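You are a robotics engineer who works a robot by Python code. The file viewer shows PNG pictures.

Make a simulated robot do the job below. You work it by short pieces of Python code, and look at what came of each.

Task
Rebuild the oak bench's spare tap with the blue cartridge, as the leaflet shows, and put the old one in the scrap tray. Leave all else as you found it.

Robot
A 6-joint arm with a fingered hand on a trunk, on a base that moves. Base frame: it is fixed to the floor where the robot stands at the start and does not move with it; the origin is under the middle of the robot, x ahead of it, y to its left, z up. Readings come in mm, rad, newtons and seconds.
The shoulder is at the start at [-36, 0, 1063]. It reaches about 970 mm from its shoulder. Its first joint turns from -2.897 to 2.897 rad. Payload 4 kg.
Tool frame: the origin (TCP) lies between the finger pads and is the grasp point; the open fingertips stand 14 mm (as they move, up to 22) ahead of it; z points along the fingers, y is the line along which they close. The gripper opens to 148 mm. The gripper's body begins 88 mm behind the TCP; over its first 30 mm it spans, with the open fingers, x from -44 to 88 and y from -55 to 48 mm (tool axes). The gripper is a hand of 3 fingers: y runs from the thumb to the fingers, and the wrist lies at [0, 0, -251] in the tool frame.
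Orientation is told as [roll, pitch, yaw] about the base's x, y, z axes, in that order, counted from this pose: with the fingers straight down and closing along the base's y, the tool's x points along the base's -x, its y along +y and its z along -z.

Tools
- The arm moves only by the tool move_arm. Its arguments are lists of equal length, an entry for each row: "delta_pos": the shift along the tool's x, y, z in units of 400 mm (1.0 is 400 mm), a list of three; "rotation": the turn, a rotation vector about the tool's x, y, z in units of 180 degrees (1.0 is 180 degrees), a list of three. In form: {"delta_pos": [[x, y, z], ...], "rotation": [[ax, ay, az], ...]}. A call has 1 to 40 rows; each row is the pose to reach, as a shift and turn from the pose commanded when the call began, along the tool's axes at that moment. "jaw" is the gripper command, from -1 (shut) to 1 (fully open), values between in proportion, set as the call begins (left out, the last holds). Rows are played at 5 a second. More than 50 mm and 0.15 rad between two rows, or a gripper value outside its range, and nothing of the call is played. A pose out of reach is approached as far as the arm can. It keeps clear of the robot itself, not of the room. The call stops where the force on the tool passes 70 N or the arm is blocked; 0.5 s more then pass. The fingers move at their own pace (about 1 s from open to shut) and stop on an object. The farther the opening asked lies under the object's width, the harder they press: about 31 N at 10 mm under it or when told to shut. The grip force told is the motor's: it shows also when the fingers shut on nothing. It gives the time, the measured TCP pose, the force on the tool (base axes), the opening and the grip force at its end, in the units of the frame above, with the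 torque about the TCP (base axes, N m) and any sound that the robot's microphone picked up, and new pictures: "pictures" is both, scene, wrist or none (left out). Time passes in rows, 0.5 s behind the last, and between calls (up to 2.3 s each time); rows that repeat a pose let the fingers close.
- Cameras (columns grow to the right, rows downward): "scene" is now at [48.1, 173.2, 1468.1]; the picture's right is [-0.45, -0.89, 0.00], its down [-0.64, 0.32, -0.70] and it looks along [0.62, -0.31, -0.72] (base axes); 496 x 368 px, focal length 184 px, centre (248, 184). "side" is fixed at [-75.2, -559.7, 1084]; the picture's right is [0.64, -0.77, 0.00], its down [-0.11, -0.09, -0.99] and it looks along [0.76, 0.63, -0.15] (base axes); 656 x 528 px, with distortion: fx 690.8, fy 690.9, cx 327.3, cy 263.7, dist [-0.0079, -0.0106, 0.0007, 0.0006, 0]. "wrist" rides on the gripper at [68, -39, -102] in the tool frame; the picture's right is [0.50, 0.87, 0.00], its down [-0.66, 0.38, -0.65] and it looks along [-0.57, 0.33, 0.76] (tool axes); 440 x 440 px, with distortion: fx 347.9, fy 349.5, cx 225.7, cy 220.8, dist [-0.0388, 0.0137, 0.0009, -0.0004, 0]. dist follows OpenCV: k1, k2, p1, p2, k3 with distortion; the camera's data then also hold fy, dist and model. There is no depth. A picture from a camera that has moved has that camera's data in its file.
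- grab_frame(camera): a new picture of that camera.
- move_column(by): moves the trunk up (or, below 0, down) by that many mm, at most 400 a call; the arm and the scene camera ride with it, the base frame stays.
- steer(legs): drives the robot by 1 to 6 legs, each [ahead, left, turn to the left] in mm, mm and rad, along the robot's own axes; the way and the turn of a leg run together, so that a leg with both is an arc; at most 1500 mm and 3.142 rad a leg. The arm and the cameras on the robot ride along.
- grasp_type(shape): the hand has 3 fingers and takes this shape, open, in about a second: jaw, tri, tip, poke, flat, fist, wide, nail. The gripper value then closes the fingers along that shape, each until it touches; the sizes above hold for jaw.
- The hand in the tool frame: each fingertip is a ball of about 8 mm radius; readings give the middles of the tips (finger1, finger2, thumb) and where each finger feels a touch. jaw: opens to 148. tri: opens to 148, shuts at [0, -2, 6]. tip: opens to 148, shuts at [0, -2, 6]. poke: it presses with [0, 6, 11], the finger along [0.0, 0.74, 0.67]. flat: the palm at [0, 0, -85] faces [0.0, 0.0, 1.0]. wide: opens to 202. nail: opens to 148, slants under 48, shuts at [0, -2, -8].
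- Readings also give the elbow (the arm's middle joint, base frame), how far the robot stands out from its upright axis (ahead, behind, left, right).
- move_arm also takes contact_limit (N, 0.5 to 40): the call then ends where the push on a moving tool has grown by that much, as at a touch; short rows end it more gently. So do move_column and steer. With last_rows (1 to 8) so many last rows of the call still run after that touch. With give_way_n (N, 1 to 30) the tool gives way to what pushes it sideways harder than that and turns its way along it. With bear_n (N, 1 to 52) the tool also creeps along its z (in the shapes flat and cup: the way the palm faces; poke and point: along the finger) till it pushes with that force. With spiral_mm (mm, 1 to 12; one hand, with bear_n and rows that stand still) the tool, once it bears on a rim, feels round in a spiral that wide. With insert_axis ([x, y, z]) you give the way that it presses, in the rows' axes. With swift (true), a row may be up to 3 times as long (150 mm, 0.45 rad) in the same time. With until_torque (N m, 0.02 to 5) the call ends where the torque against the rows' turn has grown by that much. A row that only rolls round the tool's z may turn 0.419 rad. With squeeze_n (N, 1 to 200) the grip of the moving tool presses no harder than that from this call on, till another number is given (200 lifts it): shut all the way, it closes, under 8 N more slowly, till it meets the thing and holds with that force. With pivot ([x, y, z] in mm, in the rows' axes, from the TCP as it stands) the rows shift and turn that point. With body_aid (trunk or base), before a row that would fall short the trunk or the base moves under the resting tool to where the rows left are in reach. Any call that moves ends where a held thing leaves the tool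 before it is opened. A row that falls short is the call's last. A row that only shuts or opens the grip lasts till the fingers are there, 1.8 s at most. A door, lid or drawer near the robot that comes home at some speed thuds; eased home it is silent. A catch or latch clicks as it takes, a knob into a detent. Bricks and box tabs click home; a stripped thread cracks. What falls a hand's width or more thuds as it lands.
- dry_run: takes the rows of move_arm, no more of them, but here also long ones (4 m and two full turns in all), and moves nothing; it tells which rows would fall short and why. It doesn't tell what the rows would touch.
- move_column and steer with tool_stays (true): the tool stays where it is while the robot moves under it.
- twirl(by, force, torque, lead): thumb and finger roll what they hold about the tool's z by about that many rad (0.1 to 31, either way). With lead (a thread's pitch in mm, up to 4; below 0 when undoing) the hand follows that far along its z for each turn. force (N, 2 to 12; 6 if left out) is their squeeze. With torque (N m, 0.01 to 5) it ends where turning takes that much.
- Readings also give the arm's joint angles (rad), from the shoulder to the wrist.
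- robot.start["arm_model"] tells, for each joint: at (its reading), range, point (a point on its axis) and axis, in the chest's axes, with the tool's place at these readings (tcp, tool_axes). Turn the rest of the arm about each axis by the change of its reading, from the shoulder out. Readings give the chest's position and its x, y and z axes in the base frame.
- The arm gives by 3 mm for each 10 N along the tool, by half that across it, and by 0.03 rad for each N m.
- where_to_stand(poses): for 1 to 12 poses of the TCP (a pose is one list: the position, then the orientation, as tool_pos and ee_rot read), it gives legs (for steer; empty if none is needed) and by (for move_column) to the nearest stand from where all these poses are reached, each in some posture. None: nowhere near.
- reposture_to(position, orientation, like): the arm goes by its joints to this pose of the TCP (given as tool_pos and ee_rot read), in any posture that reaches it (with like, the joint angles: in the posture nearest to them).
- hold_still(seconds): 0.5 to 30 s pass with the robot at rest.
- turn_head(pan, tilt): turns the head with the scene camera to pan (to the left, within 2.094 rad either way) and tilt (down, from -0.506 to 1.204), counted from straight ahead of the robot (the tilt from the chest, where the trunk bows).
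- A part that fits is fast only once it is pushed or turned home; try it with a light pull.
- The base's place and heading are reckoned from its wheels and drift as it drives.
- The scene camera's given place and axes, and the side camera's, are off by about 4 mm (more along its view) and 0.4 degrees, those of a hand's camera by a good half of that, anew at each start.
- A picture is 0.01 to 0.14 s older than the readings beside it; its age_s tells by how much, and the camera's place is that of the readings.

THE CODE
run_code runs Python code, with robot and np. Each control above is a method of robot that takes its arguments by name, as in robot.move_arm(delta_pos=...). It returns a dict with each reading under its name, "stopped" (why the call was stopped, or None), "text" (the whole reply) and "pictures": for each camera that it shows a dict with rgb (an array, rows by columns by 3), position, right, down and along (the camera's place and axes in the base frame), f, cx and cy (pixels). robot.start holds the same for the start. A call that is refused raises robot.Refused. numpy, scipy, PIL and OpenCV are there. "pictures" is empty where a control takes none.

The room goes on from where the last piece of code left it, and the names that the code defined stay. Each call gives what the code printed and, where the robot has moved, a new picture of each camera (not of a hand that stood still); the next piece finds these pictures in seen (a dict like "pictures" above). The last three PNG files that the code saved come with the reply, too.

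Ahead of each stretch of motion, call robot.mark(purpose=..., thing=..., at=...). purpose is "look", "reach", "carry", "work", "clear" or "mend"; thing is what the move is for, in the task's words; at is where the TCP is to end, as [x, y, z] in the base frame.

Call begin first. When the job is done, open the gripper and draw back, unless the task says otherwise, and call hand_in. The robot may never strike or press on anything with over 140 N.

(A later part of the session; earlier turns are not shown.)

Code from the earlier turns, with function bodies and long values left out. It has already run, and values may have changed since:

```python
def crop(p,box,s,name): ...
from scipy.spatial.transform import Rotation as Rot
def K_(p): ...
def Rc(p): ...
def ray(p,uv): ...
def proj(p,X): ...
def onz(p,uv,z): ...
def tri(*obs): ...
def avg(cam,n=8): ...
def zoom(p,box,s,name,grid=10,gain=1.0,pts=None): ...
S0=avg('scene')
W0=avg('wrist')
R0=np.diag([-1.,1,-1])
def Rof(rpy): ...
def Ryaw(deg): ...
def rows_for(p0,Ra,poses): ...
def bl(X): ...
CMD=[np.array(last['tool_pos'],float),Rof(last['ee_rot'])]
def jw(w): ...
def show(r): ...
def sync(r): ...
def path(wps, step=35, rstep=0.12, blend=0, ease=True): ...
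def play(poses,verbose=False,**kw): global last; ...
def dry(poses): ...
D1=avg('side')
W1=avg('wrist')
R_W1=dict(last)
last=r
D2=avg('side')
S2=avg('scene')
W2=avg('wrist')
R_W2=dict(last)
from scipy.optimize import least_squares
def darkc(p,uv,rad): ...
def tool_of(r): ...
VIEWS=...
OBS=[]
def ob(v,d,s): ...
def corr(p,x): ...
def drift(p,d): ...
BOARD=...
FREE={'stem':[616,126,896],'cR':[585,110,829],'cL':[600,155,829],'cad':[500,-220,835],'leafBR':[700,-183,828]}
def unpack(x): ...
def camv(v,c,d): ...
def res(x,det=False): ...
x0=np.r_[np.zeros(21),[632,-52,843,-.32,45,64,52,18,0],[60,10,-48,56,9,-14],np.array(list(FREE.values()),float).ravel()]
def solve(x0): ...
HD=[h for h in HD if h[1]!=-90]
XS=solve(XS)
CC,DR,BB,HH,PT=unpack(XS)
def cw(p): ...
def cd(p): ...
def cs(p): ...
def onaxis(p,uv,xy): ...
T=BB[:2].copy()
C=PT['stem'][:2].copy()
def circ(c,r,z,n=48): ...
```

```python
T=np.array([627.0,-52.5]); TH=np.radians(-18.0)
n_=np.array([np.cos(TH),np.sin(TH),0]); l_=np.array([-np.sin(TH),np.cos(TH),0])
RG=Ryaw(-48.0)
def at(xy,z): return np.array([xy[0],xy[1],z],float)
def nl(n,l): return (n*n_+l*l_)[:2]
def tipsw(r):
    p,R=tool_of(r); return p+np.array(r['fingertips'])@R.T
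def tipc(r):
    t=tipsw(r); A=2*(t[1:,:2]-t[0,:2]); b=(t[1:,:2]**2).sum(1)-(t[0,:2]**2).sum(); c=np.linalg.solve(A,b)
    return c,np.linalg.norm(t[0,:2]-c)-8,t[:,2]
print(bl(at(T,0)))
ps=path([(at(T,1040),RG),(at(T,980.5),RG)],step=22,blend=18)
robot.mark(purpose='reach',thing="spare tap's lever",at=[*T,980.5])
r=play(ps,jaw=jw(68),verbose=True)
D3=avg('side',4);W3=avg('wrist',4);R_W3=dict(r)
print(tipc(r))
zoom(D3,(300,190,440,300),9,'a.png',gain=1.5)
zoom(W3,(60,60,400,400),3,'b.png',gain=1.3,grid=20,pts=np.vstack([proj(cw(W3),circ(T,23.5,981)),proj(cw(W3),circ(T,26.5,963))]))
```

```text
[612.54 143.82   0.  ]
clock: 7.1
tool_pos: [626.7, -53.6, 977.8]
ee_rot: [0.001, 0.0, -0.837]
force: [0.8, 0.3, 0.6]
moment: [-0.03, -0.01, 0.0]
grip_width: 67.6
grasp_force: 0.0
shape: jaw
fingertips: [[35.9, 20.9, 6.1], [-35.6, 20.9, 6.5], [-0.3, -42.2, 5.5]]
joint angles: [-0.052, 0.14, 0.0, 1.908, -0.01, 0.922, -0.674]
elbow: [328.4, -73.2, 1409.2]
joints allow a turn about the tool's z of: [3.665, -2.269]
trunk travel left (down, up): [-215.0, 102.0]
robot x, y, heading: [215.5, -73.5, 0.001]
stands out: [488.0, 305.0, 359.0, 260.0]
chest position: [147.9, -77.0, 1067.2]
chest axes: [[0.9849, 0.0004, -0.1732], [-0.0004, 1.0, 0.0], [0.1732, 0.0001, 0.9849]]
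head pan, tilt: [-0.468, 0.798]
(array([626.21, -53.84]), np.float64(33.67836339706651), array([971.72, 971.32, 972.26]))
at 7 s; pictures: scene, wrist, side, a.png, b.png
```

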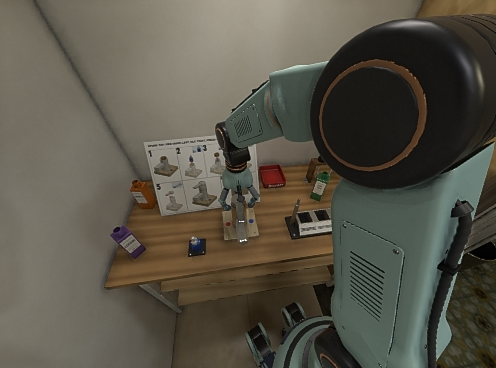

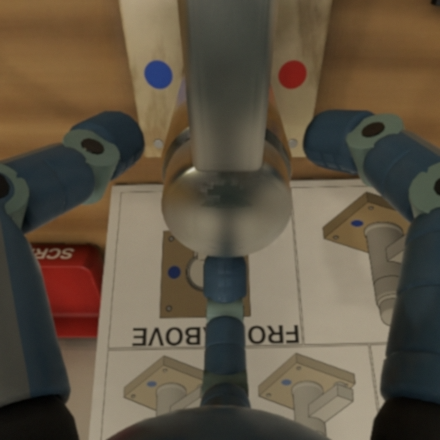

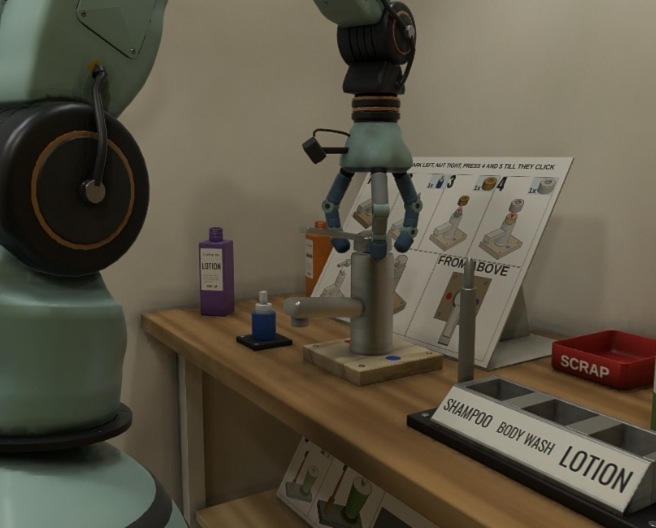

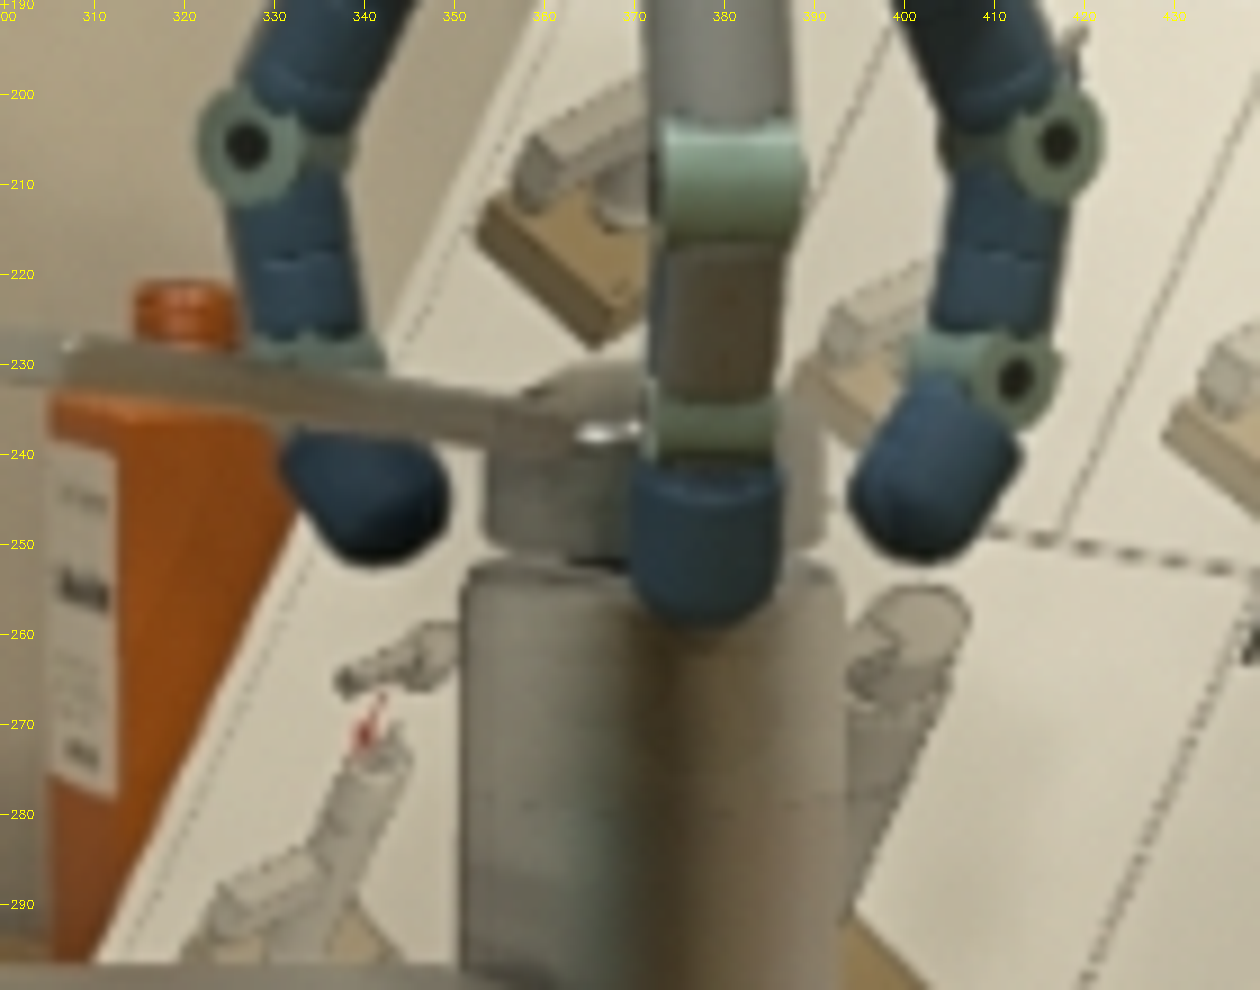

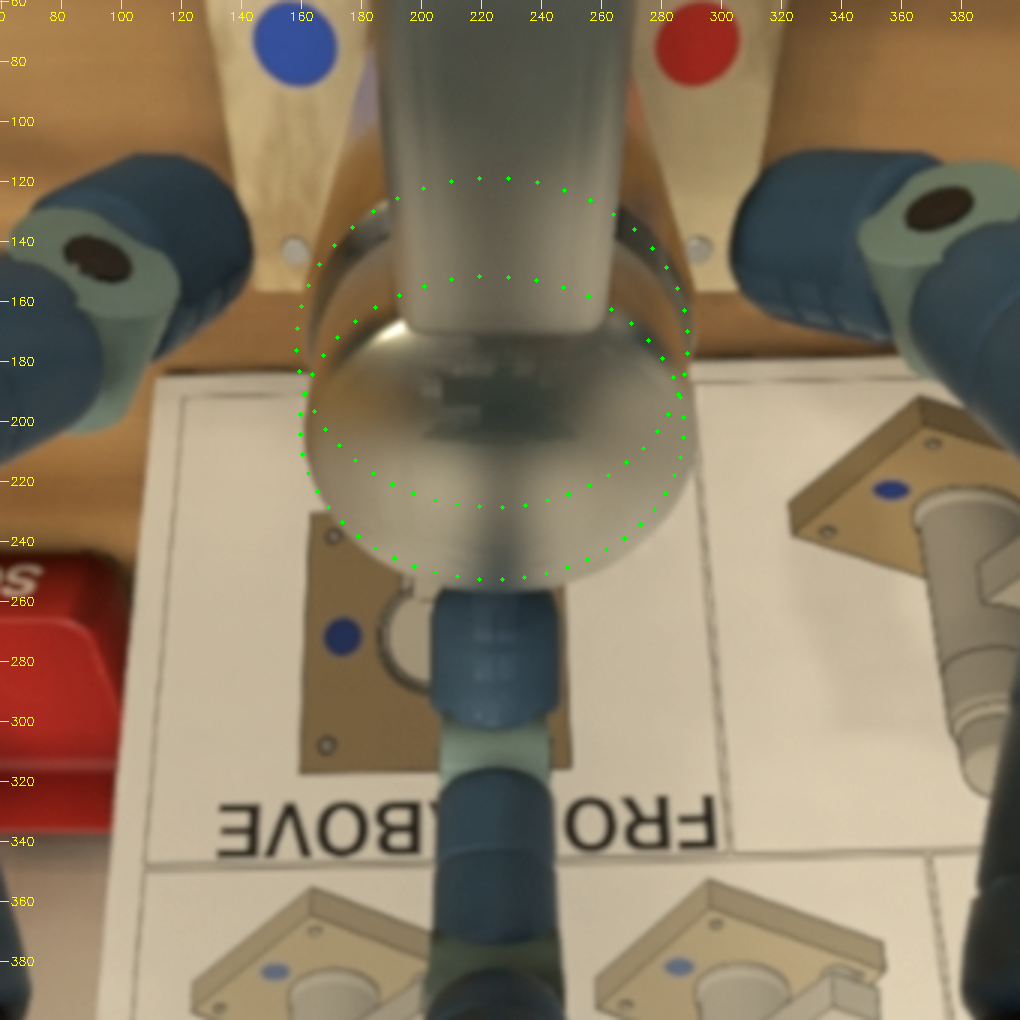

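```python
import re,json
def true_cmd():
    # commanded pose, read from dry runs (nothing moves)
    tips=np.array(last['fingertips']); rng=np.random.default_rng(0); A=[];B=[]
    for i in range(24):
        d=rng.uniform(-12,12,3)
        t=robot.dry_run(delta_pos=[(d/400).tolist()],rotation=[[0,0,0]])['text']
        w=np.array(json.loads(re.search(r'\(base frame\): (\[\[.*?\]\])',t).group(1)))
        A+=list(tips+d);B+=list(w)
    A=np.array(A);B=np.array(B)
    R,_=Rot.align_vectors(B-B.mean(0),A-A.mean(0));R=R.as_matrix()
    return B.mean(0)-R@A.mean(0),R
p,R=true_cmd();print(p,Rot.from_matrix(R@R0.T).as_euler('xyz').round(4).tolist(),CMD[0])
```

```text
[627.07 -52.77 979.17] [0.0106, -0.0042, -0.8411] [627.  -52.5 980.5]
at 7 s; pictures: scene, wrist, side
```

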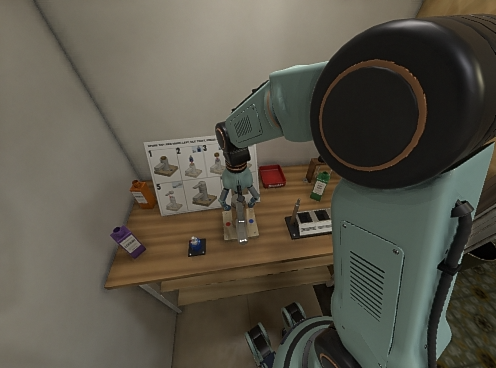

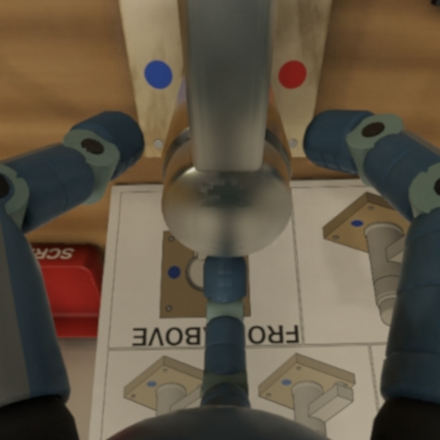

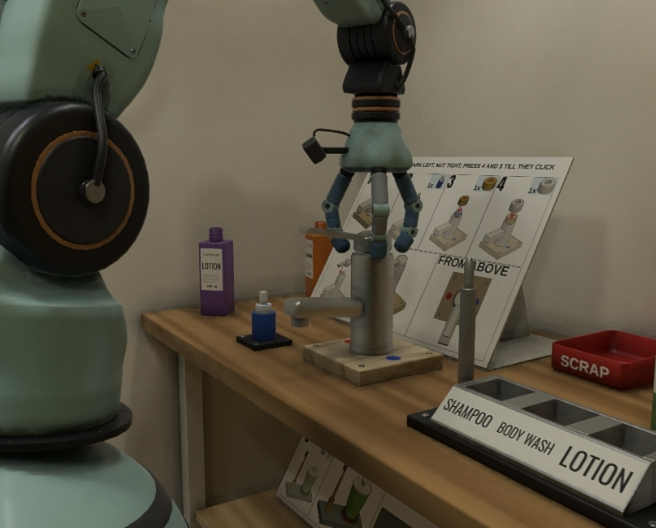

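```python
CMD[0]=np.array([627.07,-52.77,979.2])
g=at((627.3,-52.2),981.2)
r=play([(g,RG)]*4,jaw=-1,verbose=True)
print(tipc(r)); R_G1=dict(r)
D4=avg('side',4);W4=avg('wrist',4)
zoom(D4,(300,190,440,300),9,'a.png',gain=1.5)
```

```text
clock: 8.4
tool_pos: [628.4, -52.9, 980.9]
ee_rot: [0.003, -0.002, -0.837]
force: [0.0, 0.3, 0.1]
mean force: [-0.48, -0.14, 0.09]
moment: [0.0, 0.0, 0.01]
grip_width: 44.0
grasp_force: 0.0
shape: jaw
fingertips: [[25.8, 14.0, 5.7], [-24.8, 14.9, 6.0], [0.2, -31.9, 6.0]]
touch: [[19.8, 12.5, 6.0], [-19.0, 10.3, 6.1], [0.0, -24.0, 6.1]]
joint angles: [-0.056, 0.136, 0.0, 1.902, -0.01, 0.93, -0.67]
elbow: [330.2, -73.4, 1409.1]
joints allow a turn about the tool's z of: [3.665, -2.269]
trunk travel left (down, up): [-215.0, 102.0]
robot x, y, heading: [215.5, -73.5, 0.001]
stands out: [481.0, 305.0, 359.0, 260.0]
chest position: [147.8, -76.8, 1067.1]
chest axes: [[0.9849, 0.0004, -0.1731], [-0.0004, 1.0, -0.0001], [0.1731, 0.0002, 0.9849]]
head pan, tilt: [-0.468, 0.798]
(array([626.93, -53.96]), np.float64(22.082960072208145), array([975.19, 974.99, 974.8 ]))
at 8 s; pictures: scene, wrist, side, a.png
```

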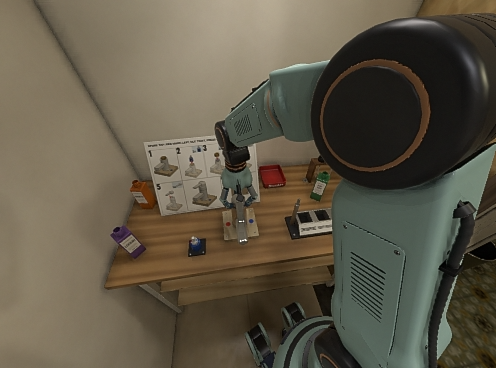

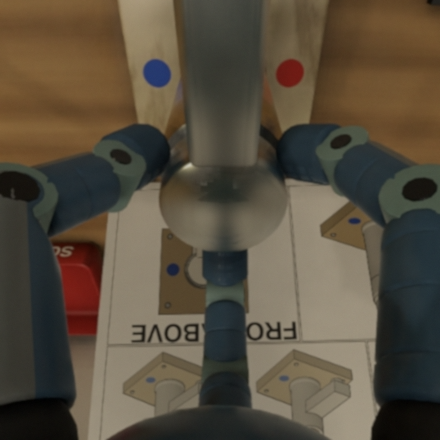

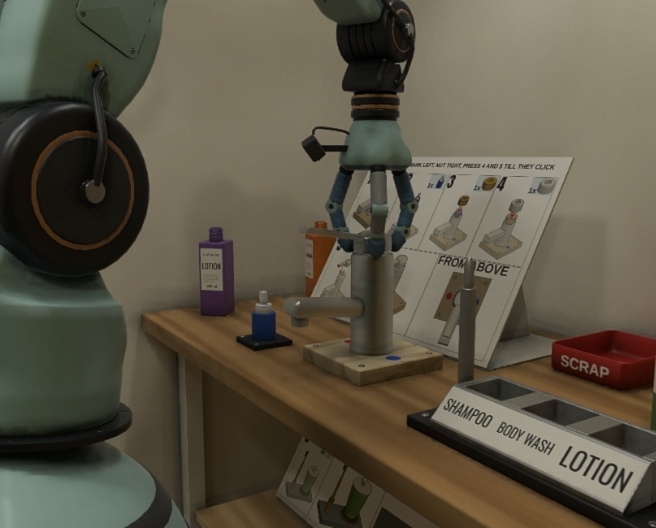

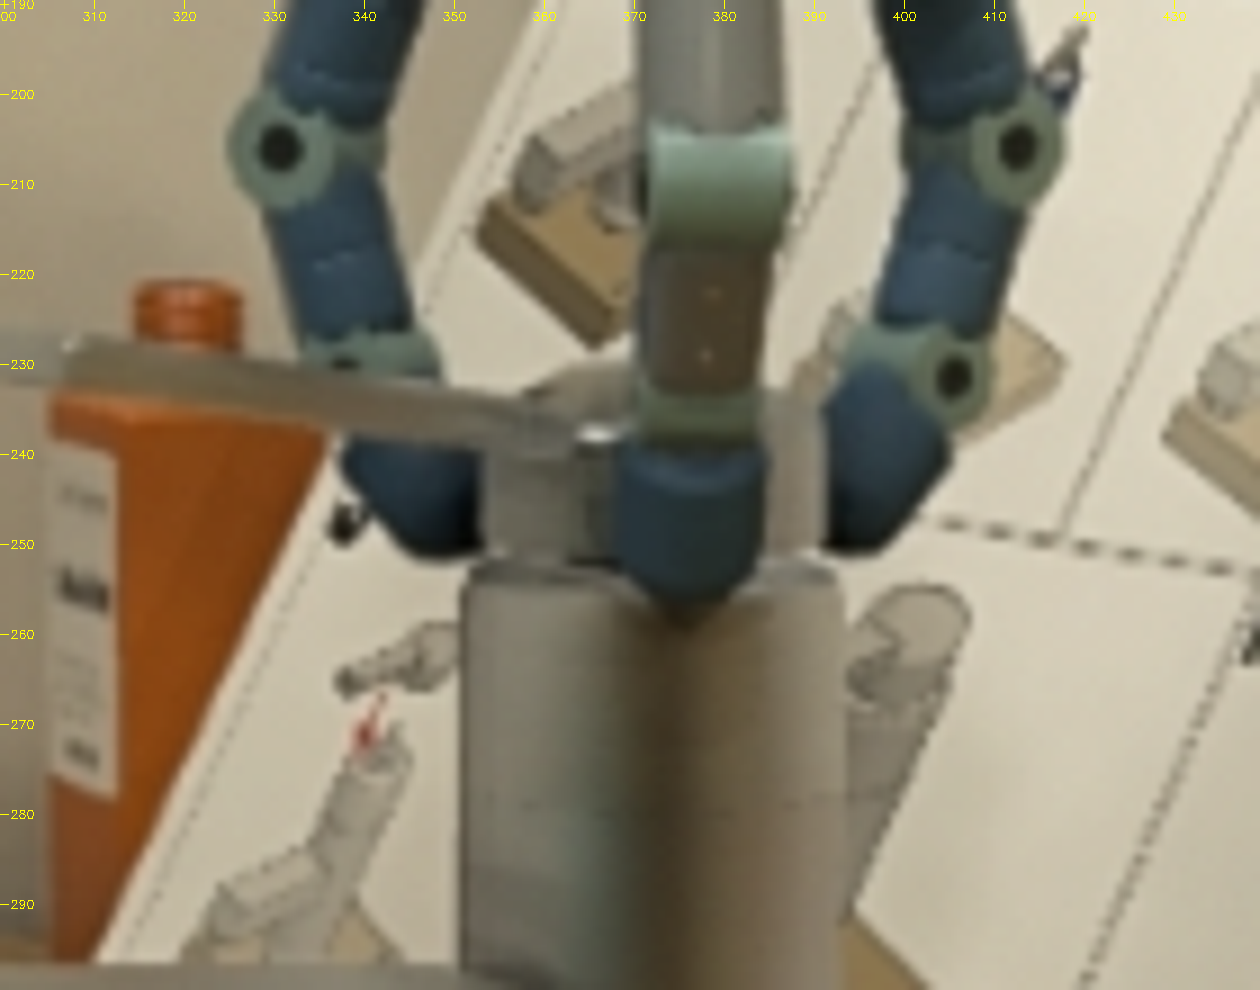

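```python
robot.mark(purpose='work',thing="spare tap's lever",at=[627.3,-52.2,1011])
ps=[(g+[0,0,d],RG) for d in (1,3,6,9,12,16,20,25,30)]
r=play(ps,contact_limit=40,verbose=True)
print(tipc(r)); R_L1=dict(r)
D5=avg('side',4);W5=avg('wrist',4)
zoom(D5,(290,170,440,300),8,'a.png',gain=1.5)
```

```text
clock: 10.6
tool_pos: [628.0, -51.6, 1012.8]
ee_rot: [0.003, -0.002, -0.837]
force: [-0.3, 0.4, -1.2]
moment: [-0.01, -0.06, 0.01]
grip_width: 42.3
grasp_force: 30.8
shape: jaw
fingertips: [[23.7, 14.8, 4.6], [-23.2, 14.2, 4.4], [0.2, -29.1, 3.8]]
touch: [[20.6, 12.4, 4.9], [-18.8, 11.0, 4.2], [-0.4, -24.4, 5.7]]
joint angles: [-0.061, 0.096, 0.0, 1.861, -0.01, 1.011, -0.667]
elbow: [314.4, -72.7, 1412.4]
joints allow a turn about the tool's z of: [3.665, -2.269]
trunk travel left (down, up): [-215.0, 102.0]
robot x, y, heading: [215.5, -73.5, 0.001]
stands out: [479.0, 305.0, 359.0, 260.0]
chest position: [147.9, -76.9, 1067.2]
chest axes: [[0.9849, 0.0004, -0.1732], [-0.0004, 1.0, 0.0], [0.1732, 0.0001, 0.9849]]
head pan, tilt: [-0.468, 0.798]
heard: pop
(array([626.98, -51.93]), np.float64(20.108638191518274), array([1008.2 , 1008.49, 1008.91]))
at 11 s; pictures: scene, wrist, side, a.png
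```

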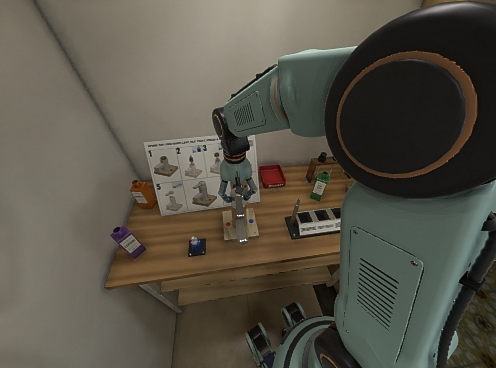

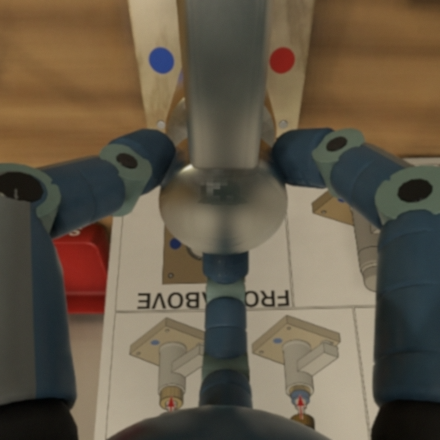

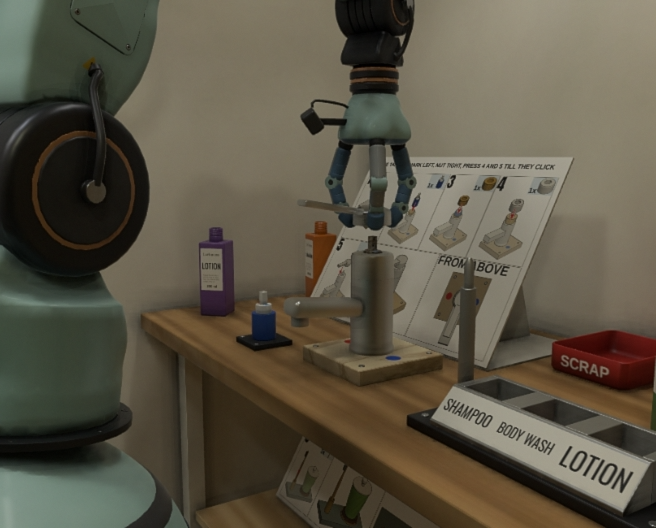

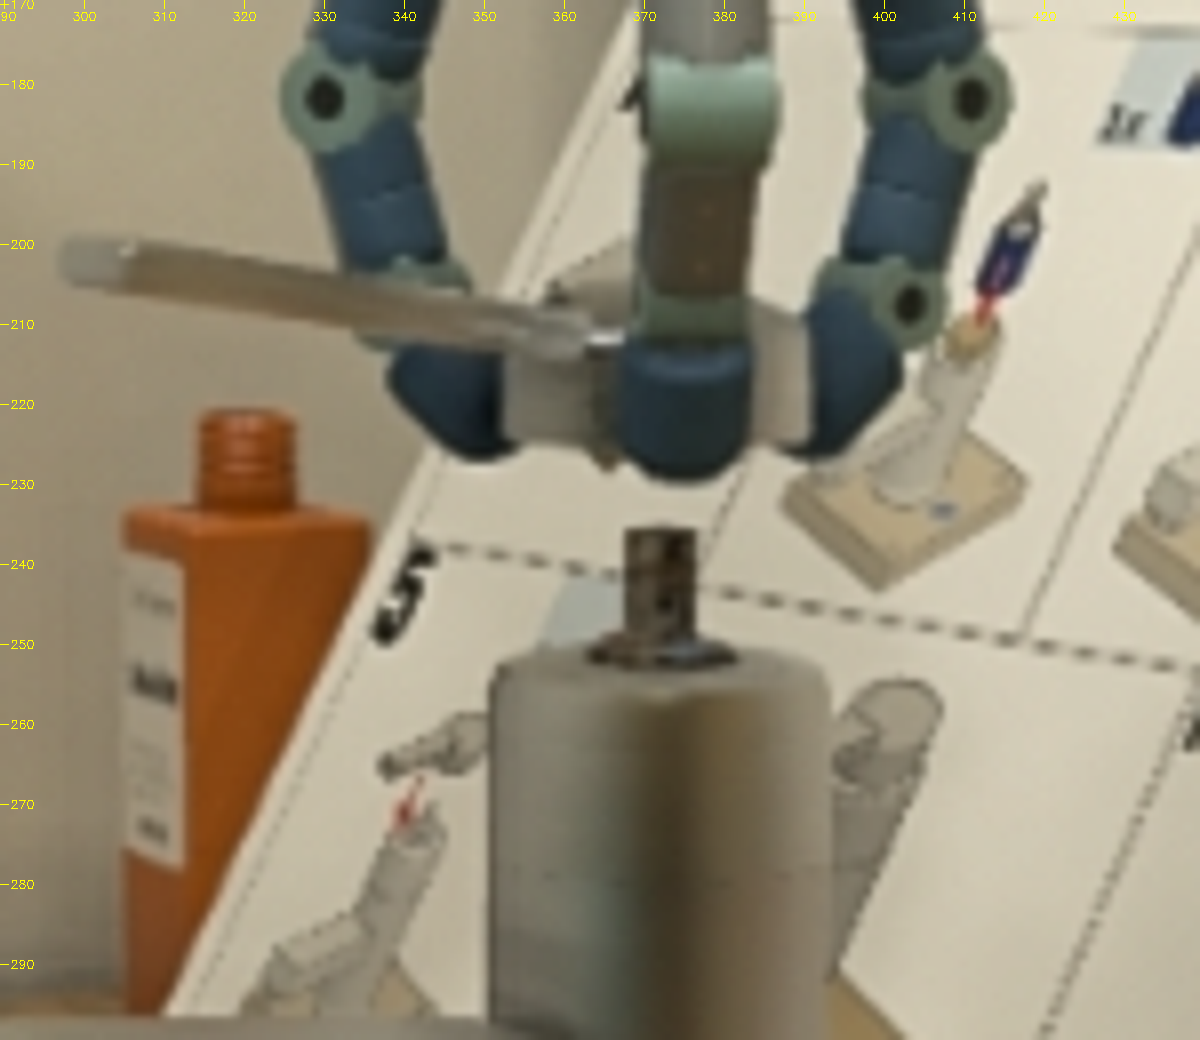

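```python
ZB=BB[2]-BB[7];print(ZB)
print('post',bl(tri((cs(S2),(298,198.5)),(cd(D2),(470,258)))[0]))
for uv in [(27,25),(56,112)]: print('caddy',bl(onz(cw(W2),uv,ZB)))
for uv in [(147.5,194.2),(400,186)]: print('leaf',bl(onz(cw(W2),uv,ZB+2)))
for uv in [(376,10),(361.5,77.5)]: print('stand',bl(onz(cw(W2),uv,ZB+3)))
for uv in [(107,287),(409,240)]: print('edge',bl(onz(cs(S2),uv,ZB)))
W1c=drift(cw(W1),DR)
for uv in [(140,167),(300,165.5)]: print('edge',bl(onz(W1c,uv,ZB)))
print('cart',bl(PT['stem']))
for k,uv in {'cap bot':(372,224.5),'stem top':(372,235.5),'stemL':(367.6,243),'stemR':(376.6,243),'neck':(362.6,251.5),'neckR':(381.7,251.5)}.items(): print(k,onaxis(cd(D5),uv,T))
```

```text
820.1307062725193
post [584.59 -57.84 983.85]
caddy [521.72 -42.05 820.13]
caddy [606.57 -42.3  820.13]
leaf [717.21  40.53 822.13]
leaf [707.54 361.32 822.13]
stand [512.56 277.57 823.13]
stand [572.46 278.76 823.13]
edge [450.75 584.9  820.13]
edge [ 451.52 -482.64  820.13]
edge [450.39  43.4  820.13]
edge [450.88 236.23 820.13]
cart [542.52 308.75 894.77]
cap bot (-0.69, 999.74)
stem top (-0.5, 985.92)
stemL (-5.89, 976.39)
stemR (5.38, 976.52)
neck (-12.04, 965.56)
neckR (11.93, 965.87)
at 11 s; pictures: none, as the robot has not moved
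```

```python
PL=nl(560,22)
robot.mark(purpose='carry',thing="spare tap's lever",at=[*PL,832])
ps=path([(at(T+(PL-T)*.15,1022),RG),(at(PL,1005),RG),(at(PL,842),RG)],step=36,blend=25)
r=play(ps)
ps=[(at(PL,z),RG) for z in np.arange(840,825,-2.)]
r=play(ps,contact_limit=3,verbose=True)
D6=avg('side',4)
zoom(D6,(300,310,470,430),7,'a.png',gain=1.5)
```

```text
stopped: None | t 13.2 pos [540.1, -153.5, 839.3] rot [0.003, -0.002, -0.837] F [0.4, 0.0, -2.2] M [-0.04, -0.04, -0.01] w 42.2 g 30.6
clock: 14.9
tool_pos: [539.1, -151.6, 833.8]
ee_rot: [0.003, 0.003, -0.838]
force: [-0.6, -0.2, 0.4]
moment: [0.07, -0.04, -0.02]
grip_width: 42.2
grasp_force: 30.9
shape: jaw
fingertips: [[22.6, 15.3, 5.0], [-23.2, 14.2, 4.4], [0.2, -29.1, 3.8]]
touch: [[19.9, 11.8, 6.0], [-20.3, 11.5, 5.7], [0.7, -23.5, 5.0]]
joint angles: [0.215, 0.269, 0.0, 2.285, 0.096, 0.419, -1.031]
elbow: [371.5, -107.0, 1384.4]
joints allow a turn about the tool's z of: [4.014, -1.92]
trunk travel left (down, up): [-215.0, 102.0]
robot x, y, heading: [215.5, -73.5, 0.001]
stands out: [391.0, 305.0, 359.0, 260.0]
chest position: [148.5, -75.6, 1067.7]
chest axes: [[0.9849, 0.0004, -0.1732], [-0.0004, 1.0, 0.0], [0.1732, 0.0001, 0.9849]]
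head pan, tilt: [-0.468, 0.798]
stopped in row 6: the force on the tool changed by as much as was asked; the commanded pose now lies on the row's line, as far along as the tool got
at 15 s; pictures: scene, wrist, side, a.png
```

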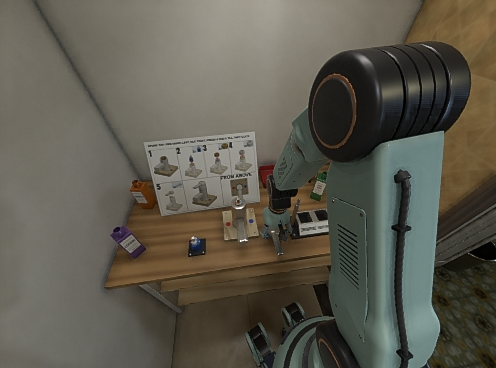

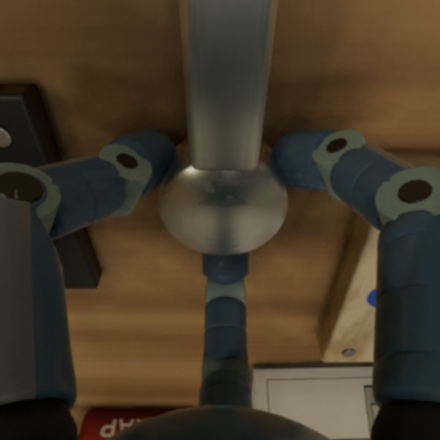

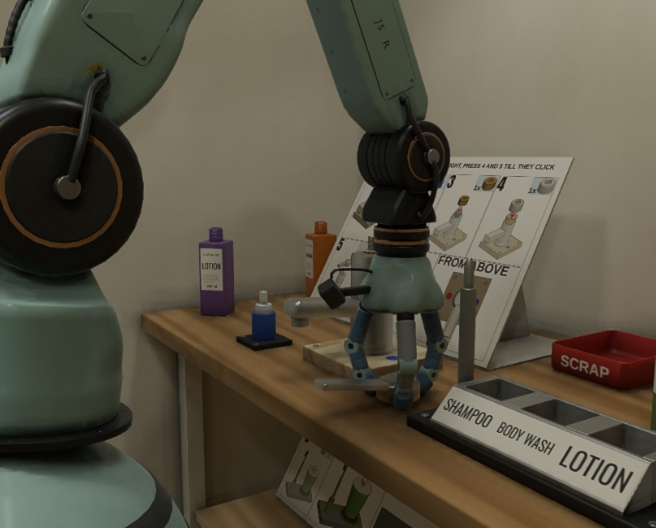

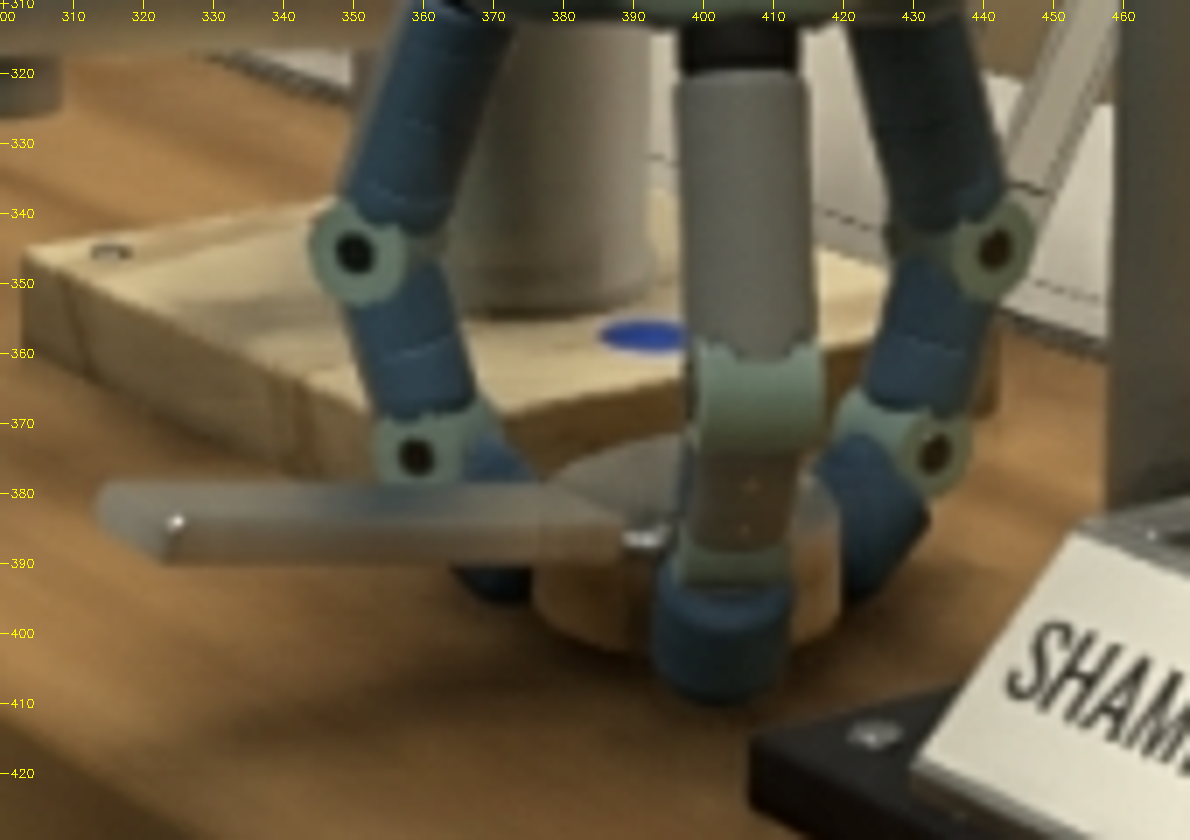

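```python
R_PL=dict(last)
def play(poses,verbose=False,**kw):
    global last
    dp,ro=rows_for(CMD[0],CMD[1],poses)
    r=robot.move_arm(delta_pos=dp,rotation=ro,**kw); last=r
    if r['stopped'] is None and not any(k in kw for k in('bear_n','give_way_n')):
        CMD[0]=np.array(poses[-1][0],float);CMD[1]=poses[-1][1]
    elif any(k in kw for k in('spiral_mm','give_way_n','until_torque')): sync(r)
    else:
        CMD[0]=np.array([poses[-1][0][0],poses[-1][0][1],r['tool_pos'][2]],float);CMD[1]=poses[-1][1]
        if np.linalg.norm(CMD[0]-r['tool_pos'])>5: sync(r)
    if verbose: print('\n'.join(l for l in r['text'].split('\n') if not l.startswith(('elbow','trunk','robot x','stands','chest','head','shape'))))
    else: show(r)
    return r
CMD[0]=at(PL,833.8);CMD[1]=RG
robot.mark(purpose='clear',thing="spare tap's lever",at=[*PL,834])
r=play([(at(PL,833.8),RG),(at(PL,834.2),RG)],jaw=jw(72))
T=np.array([627.2,-52.6])
robot.mark(purpose='reach',thing="spare tap's collar",at=[*T,957])
ps=path([(at(PL,1000),RG),(at(PL+(T-PL)*.4,1030),RG),(at(T,1025),RG),(at(T,957),RG)],step=34,blend=22)
r=play(ps,verbose=True)
print(tipc(r)); R_W7=dict(r)
D7=avg('side',4);W7=avg('wrist',4)
zoom(D7,(300,210,470,430),5,'a.png',gain=1.5)
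zoom(W7,(60,60,400,400),3,'b.png',gain=1.3,grid=20,pts=np.vstack([proj(cw(W7),circ(T,26.5,962))]))
```

```text
stopped: None | t 17.0 pos [539.4, -152.5, 835.3] rot [0.003, 0.002, -0.838] F [0.3, -0.8, -0.1] M [0.02, -0.02, -0.04] w 75.4 g 0.2
clock: 20.1
tool_pos: [625.2, -53.5, 956.0]
ee_rot: [0.001, 0.003, -0.838]
force: [-0.4, -0.2, 0.2]
moment: [0.01, 0.0, 0.02]
grip_width: 71.8
grasp_force: 0.0
fingertips: [[38.6, 22.8, 5.3], [-38.0, 21.9, 5.7], [0.1, -44.0, 5.7]]
joint angles: [-0.058, 0.164, 0.0, 1.941, -0.01, 0.864, -0.668]
joints allow a turn about the tool's z of: [3.665, -2.269]
(array([624.99, -52.91]), np.float64(36.2314852334518), array([950.84, 950.21, 950.26]))
at 20 s; pictures: scene, wrist, side, a.png, b.png
```

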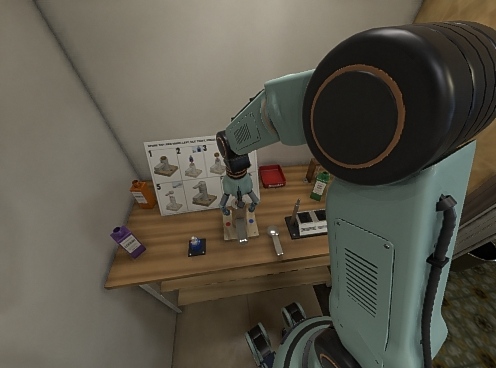

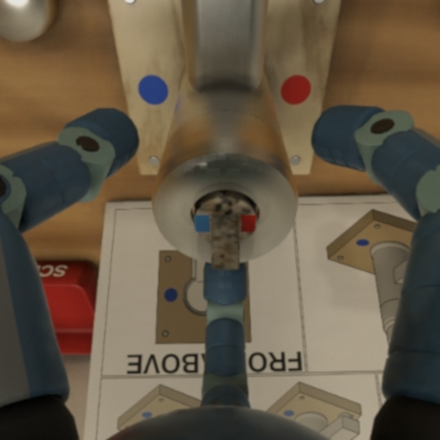

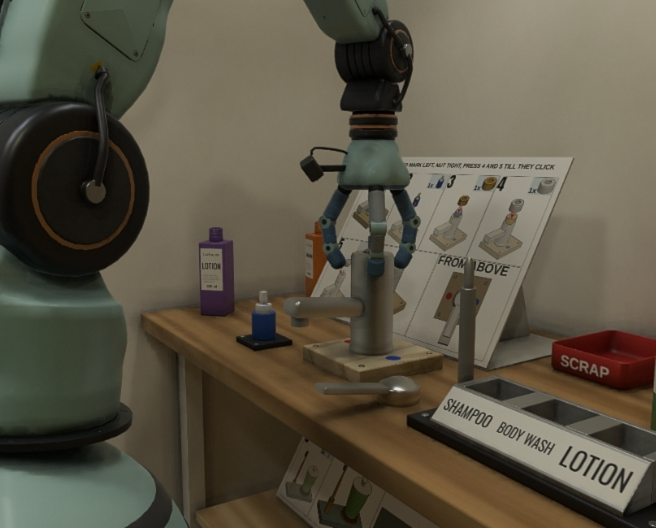

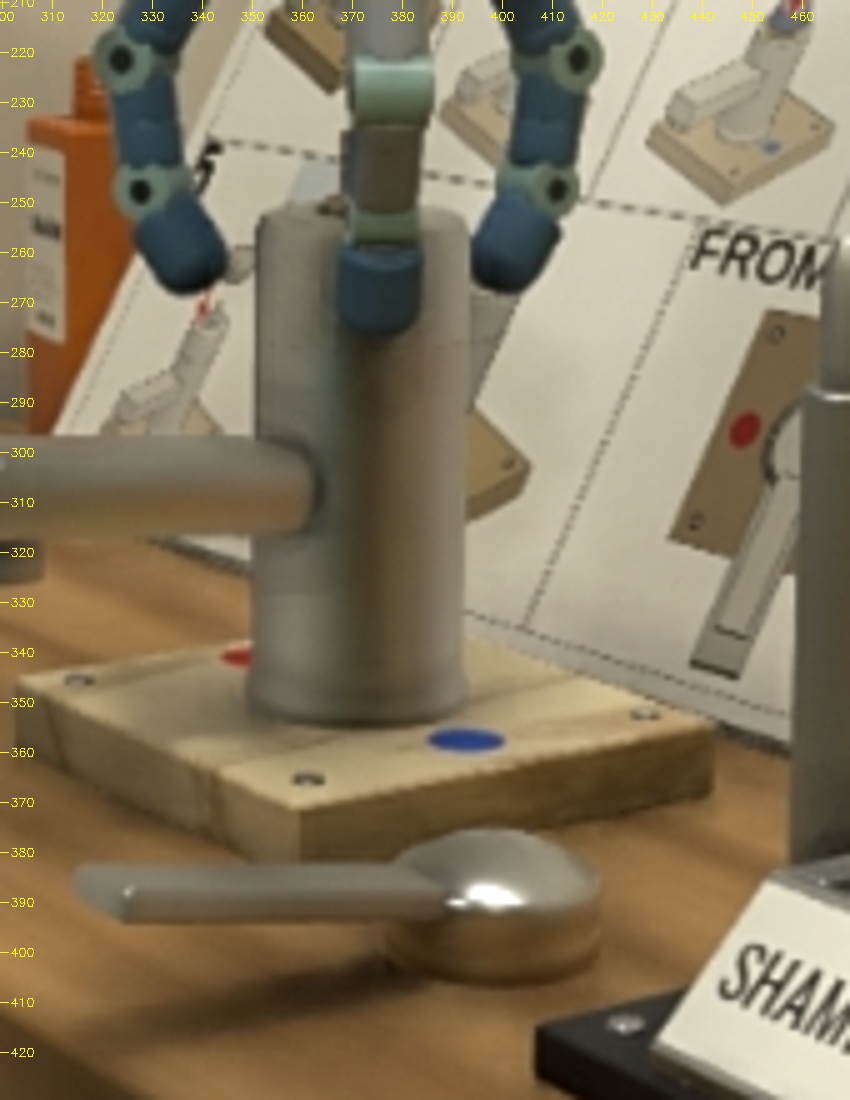

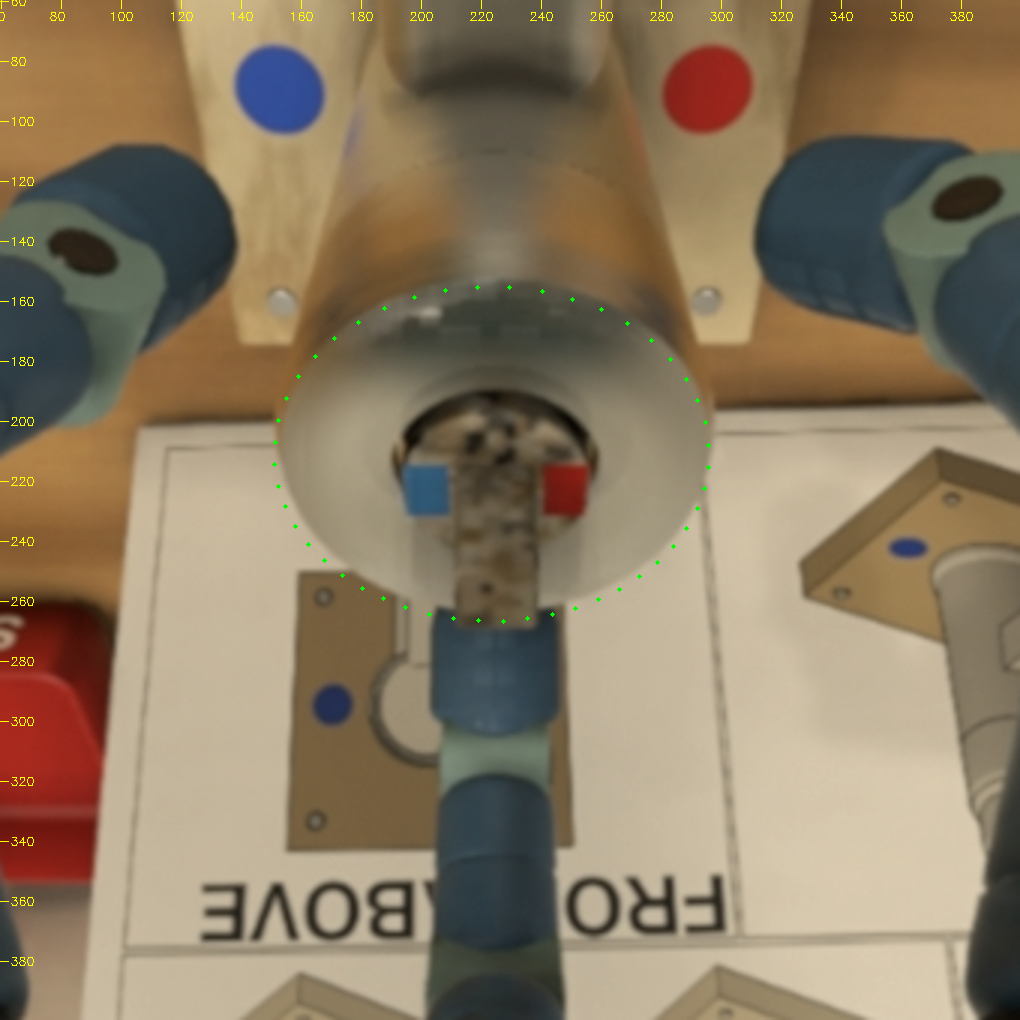

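```python
p,R=true_cmd();print(p,Rot.from_matrix(R@R0.T).as_euler('xyz').round(4).tolist(),CMD[0])
g=at(T+[.8,.3],957)
r=play([(g,RG)]*5,jaw=-1,verbose=True)
print(tipc(r)); R_G2=dict(r)
W8=avg('wrist',3);D8=avg('side',3)
if len(r['touch'])==3 and np.linalg.norm(r['force'])<8:
    robot.mark(purpose='work',thing="spare tap's collar",at=[*T,1019])
    ps=[(g+[0,0,d],RG) for d in (1,3,6,9,12,16,20,25,30,35,40,45,50,55,60,63)]
    r=play(ps,contact_limit=40,verbose=True)
    print(tipc(r)); R_L2=dict(r)
    D9=avg('side',4);W9=avg('wrist',4)
    zoom(D9,(310,170,440,300),8,'a.png',gain=1.5)
```

```text
[626.94 -52.64 956.96] [-0.0031, -0.0044, -0.8292] [627.2 -52.6 957. ]
clock: 22.1
tool_pos: [627.3, -52.4, 956.4]
ee_rot: [0.0, 0.001, -0.837]
force: [-3.6, 0.2, 0.0]
mean force: [-2.37, 0.39, 0.34]
moment: [0.0, 0.03, 0.0]
grip_width: 48.3
grasp_force: 31.6
fingertips: [[26.9, 15.7, 5.4], [-27.1, 17.0, 5.3], [0.6, -31.0, 5.1]]
touch: [[22.6, 12.5, 5.5], [-24.4, 14.5, 4.2], [-0.4, -27.8, 5.8]]
joint angles: [-0.058, 0.168, 0.0, 1.936, -0.01, 0.866, -0.668]
joints allow a turn about the tool's z of: [3.665, -2.269]
(array([627.89, -52.51]), np.float64(23.38536282387772), array([951.03, 951.07, 951.3 ]))
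clock: 25.7
tool_pos: [627.1, -51.6, 1020.8]
ee_rot: [0.002, -0.001, -0.839]
force: [0.0, 0.0, -0.6]
moment: [-0.03, 0.0, 0.01]
grip_width: 48.2
grasp_force: 31.1
fingertips: [[25.9, 15.4, 5.5], [-28.0, 15.2, 4.8], [-0.3, -31.7, 5.1]]
touch: [[22.4, 12.8, 5.3], [-24.8, 12.5, 5.5], [0.1, -26.9, 4.4]]
joint angles: [-0.061, 0.084, 0.0, 1.848, -0.01, 1.035, -0.667]
joints allow a turn about the tool's z of: [3.665, -2.269]
heard: pop
(array([627.42, -52.65]), np.float64(23.229127045404883), array([1015.3 , 1016.06, 1015.64]))
at 26 s; pictures: scene, wrist, side, a.png
```

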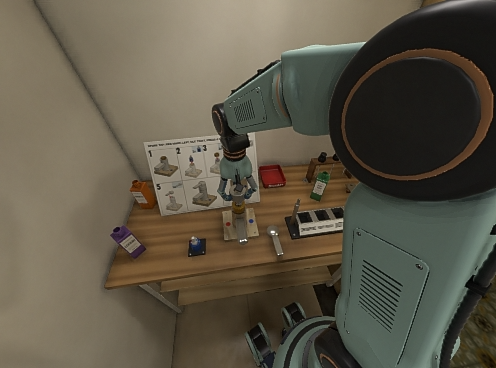

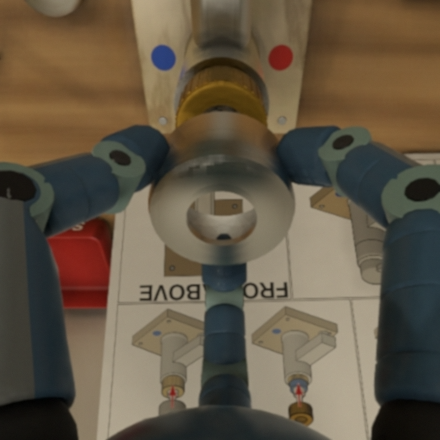

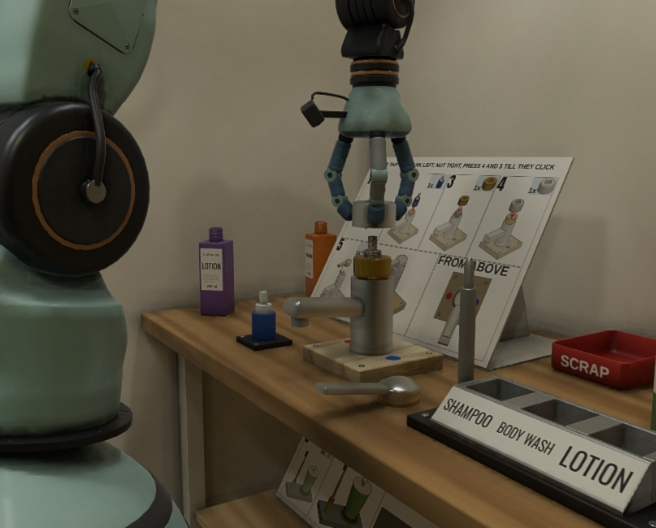

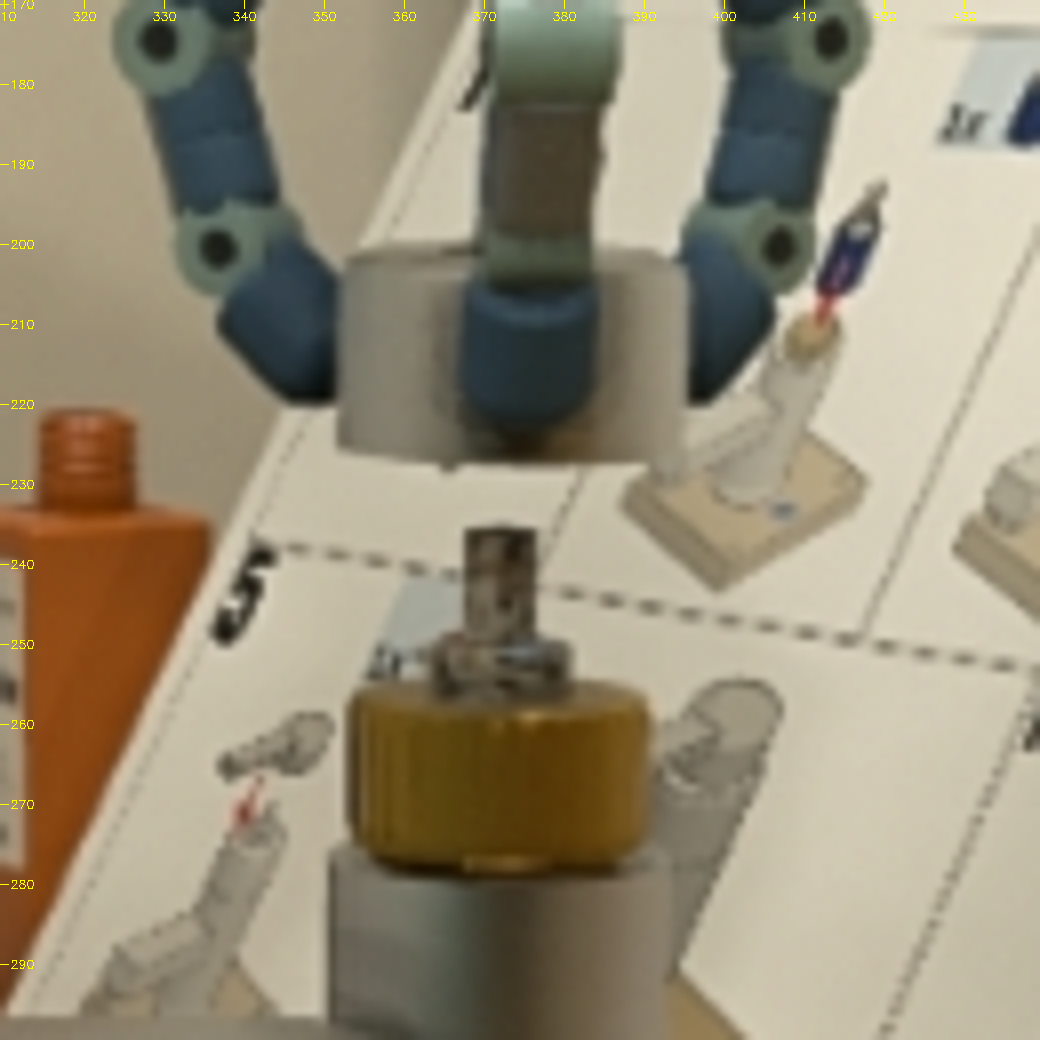

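```python
for k,uv in {'col bot':(374,226),'nutL':(352.8,266),'nutR':(390.8,266),'nut top':(390,256),'nut bot':(390,274.5)}.items(): print(k,onaxis(cd(D9),uv,T))
PC=nl(632,268)
robot.mark(purpose='carry',thing="spare tap's collar",at=[*PC,844])
ps=path([(at(T+(PC-T)*.2,1027),RG),(at(PC,1010),RG),(at(PC,853),RG)],step=36,blend=25)
r=play(ps)
ps=[(at(PC,z),RG) for z in np.arange(851,836,-2.)]
r=play(ps,contact_limit=3,verbose=True); R_PC=dict(r)
```

```text
col bot (1.63, 997.88)
nutL (-24.39, 946.99)
nutR (23.44, 947.66)
nut top (22.21, 960.34)
nut bot (22.62, 936.8)
stopped: None | t 28.2 pos [685.9, 59.1, 853.3] rot [0.003, 0.001, -0.837] F [0.0, -0.1, -0.2] M [0.0, 0.02, 0.03] w 48.2 g 30.8
clock: 30.4
tool_pos: [684.3, 60.3, 842.5]
ee_rot: [0.003, 0.001, -0.837]
force: [-0.5, 0.7, 1.2]
moment: [-0.02, 0.0, 0.02]
grip_width: 48.3
grasp_force: 31.3
fingertips: [[25.9, 15.4, 5.5], [-28.0, 15.2, 4.8], [0.1, -32.4, 6.0]]
touch: [[22.0, 13.2, 4.7], [-25.6, 12.7, 5.6], [-0.6, -26.7, 5.3]]
joint angles: [-0.269, 0.522, 0.0, 1.735, -0.07, 0.717, -0.415]
joints allow a turn about the tool's z of: [3.316, -2.618]
stopped in row 8: the force on the tool changed by as much as was asked; the commanded pose now lies on the row's line, as far along as the tool got
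at 30 s; pictures: scene, wrist, side
```

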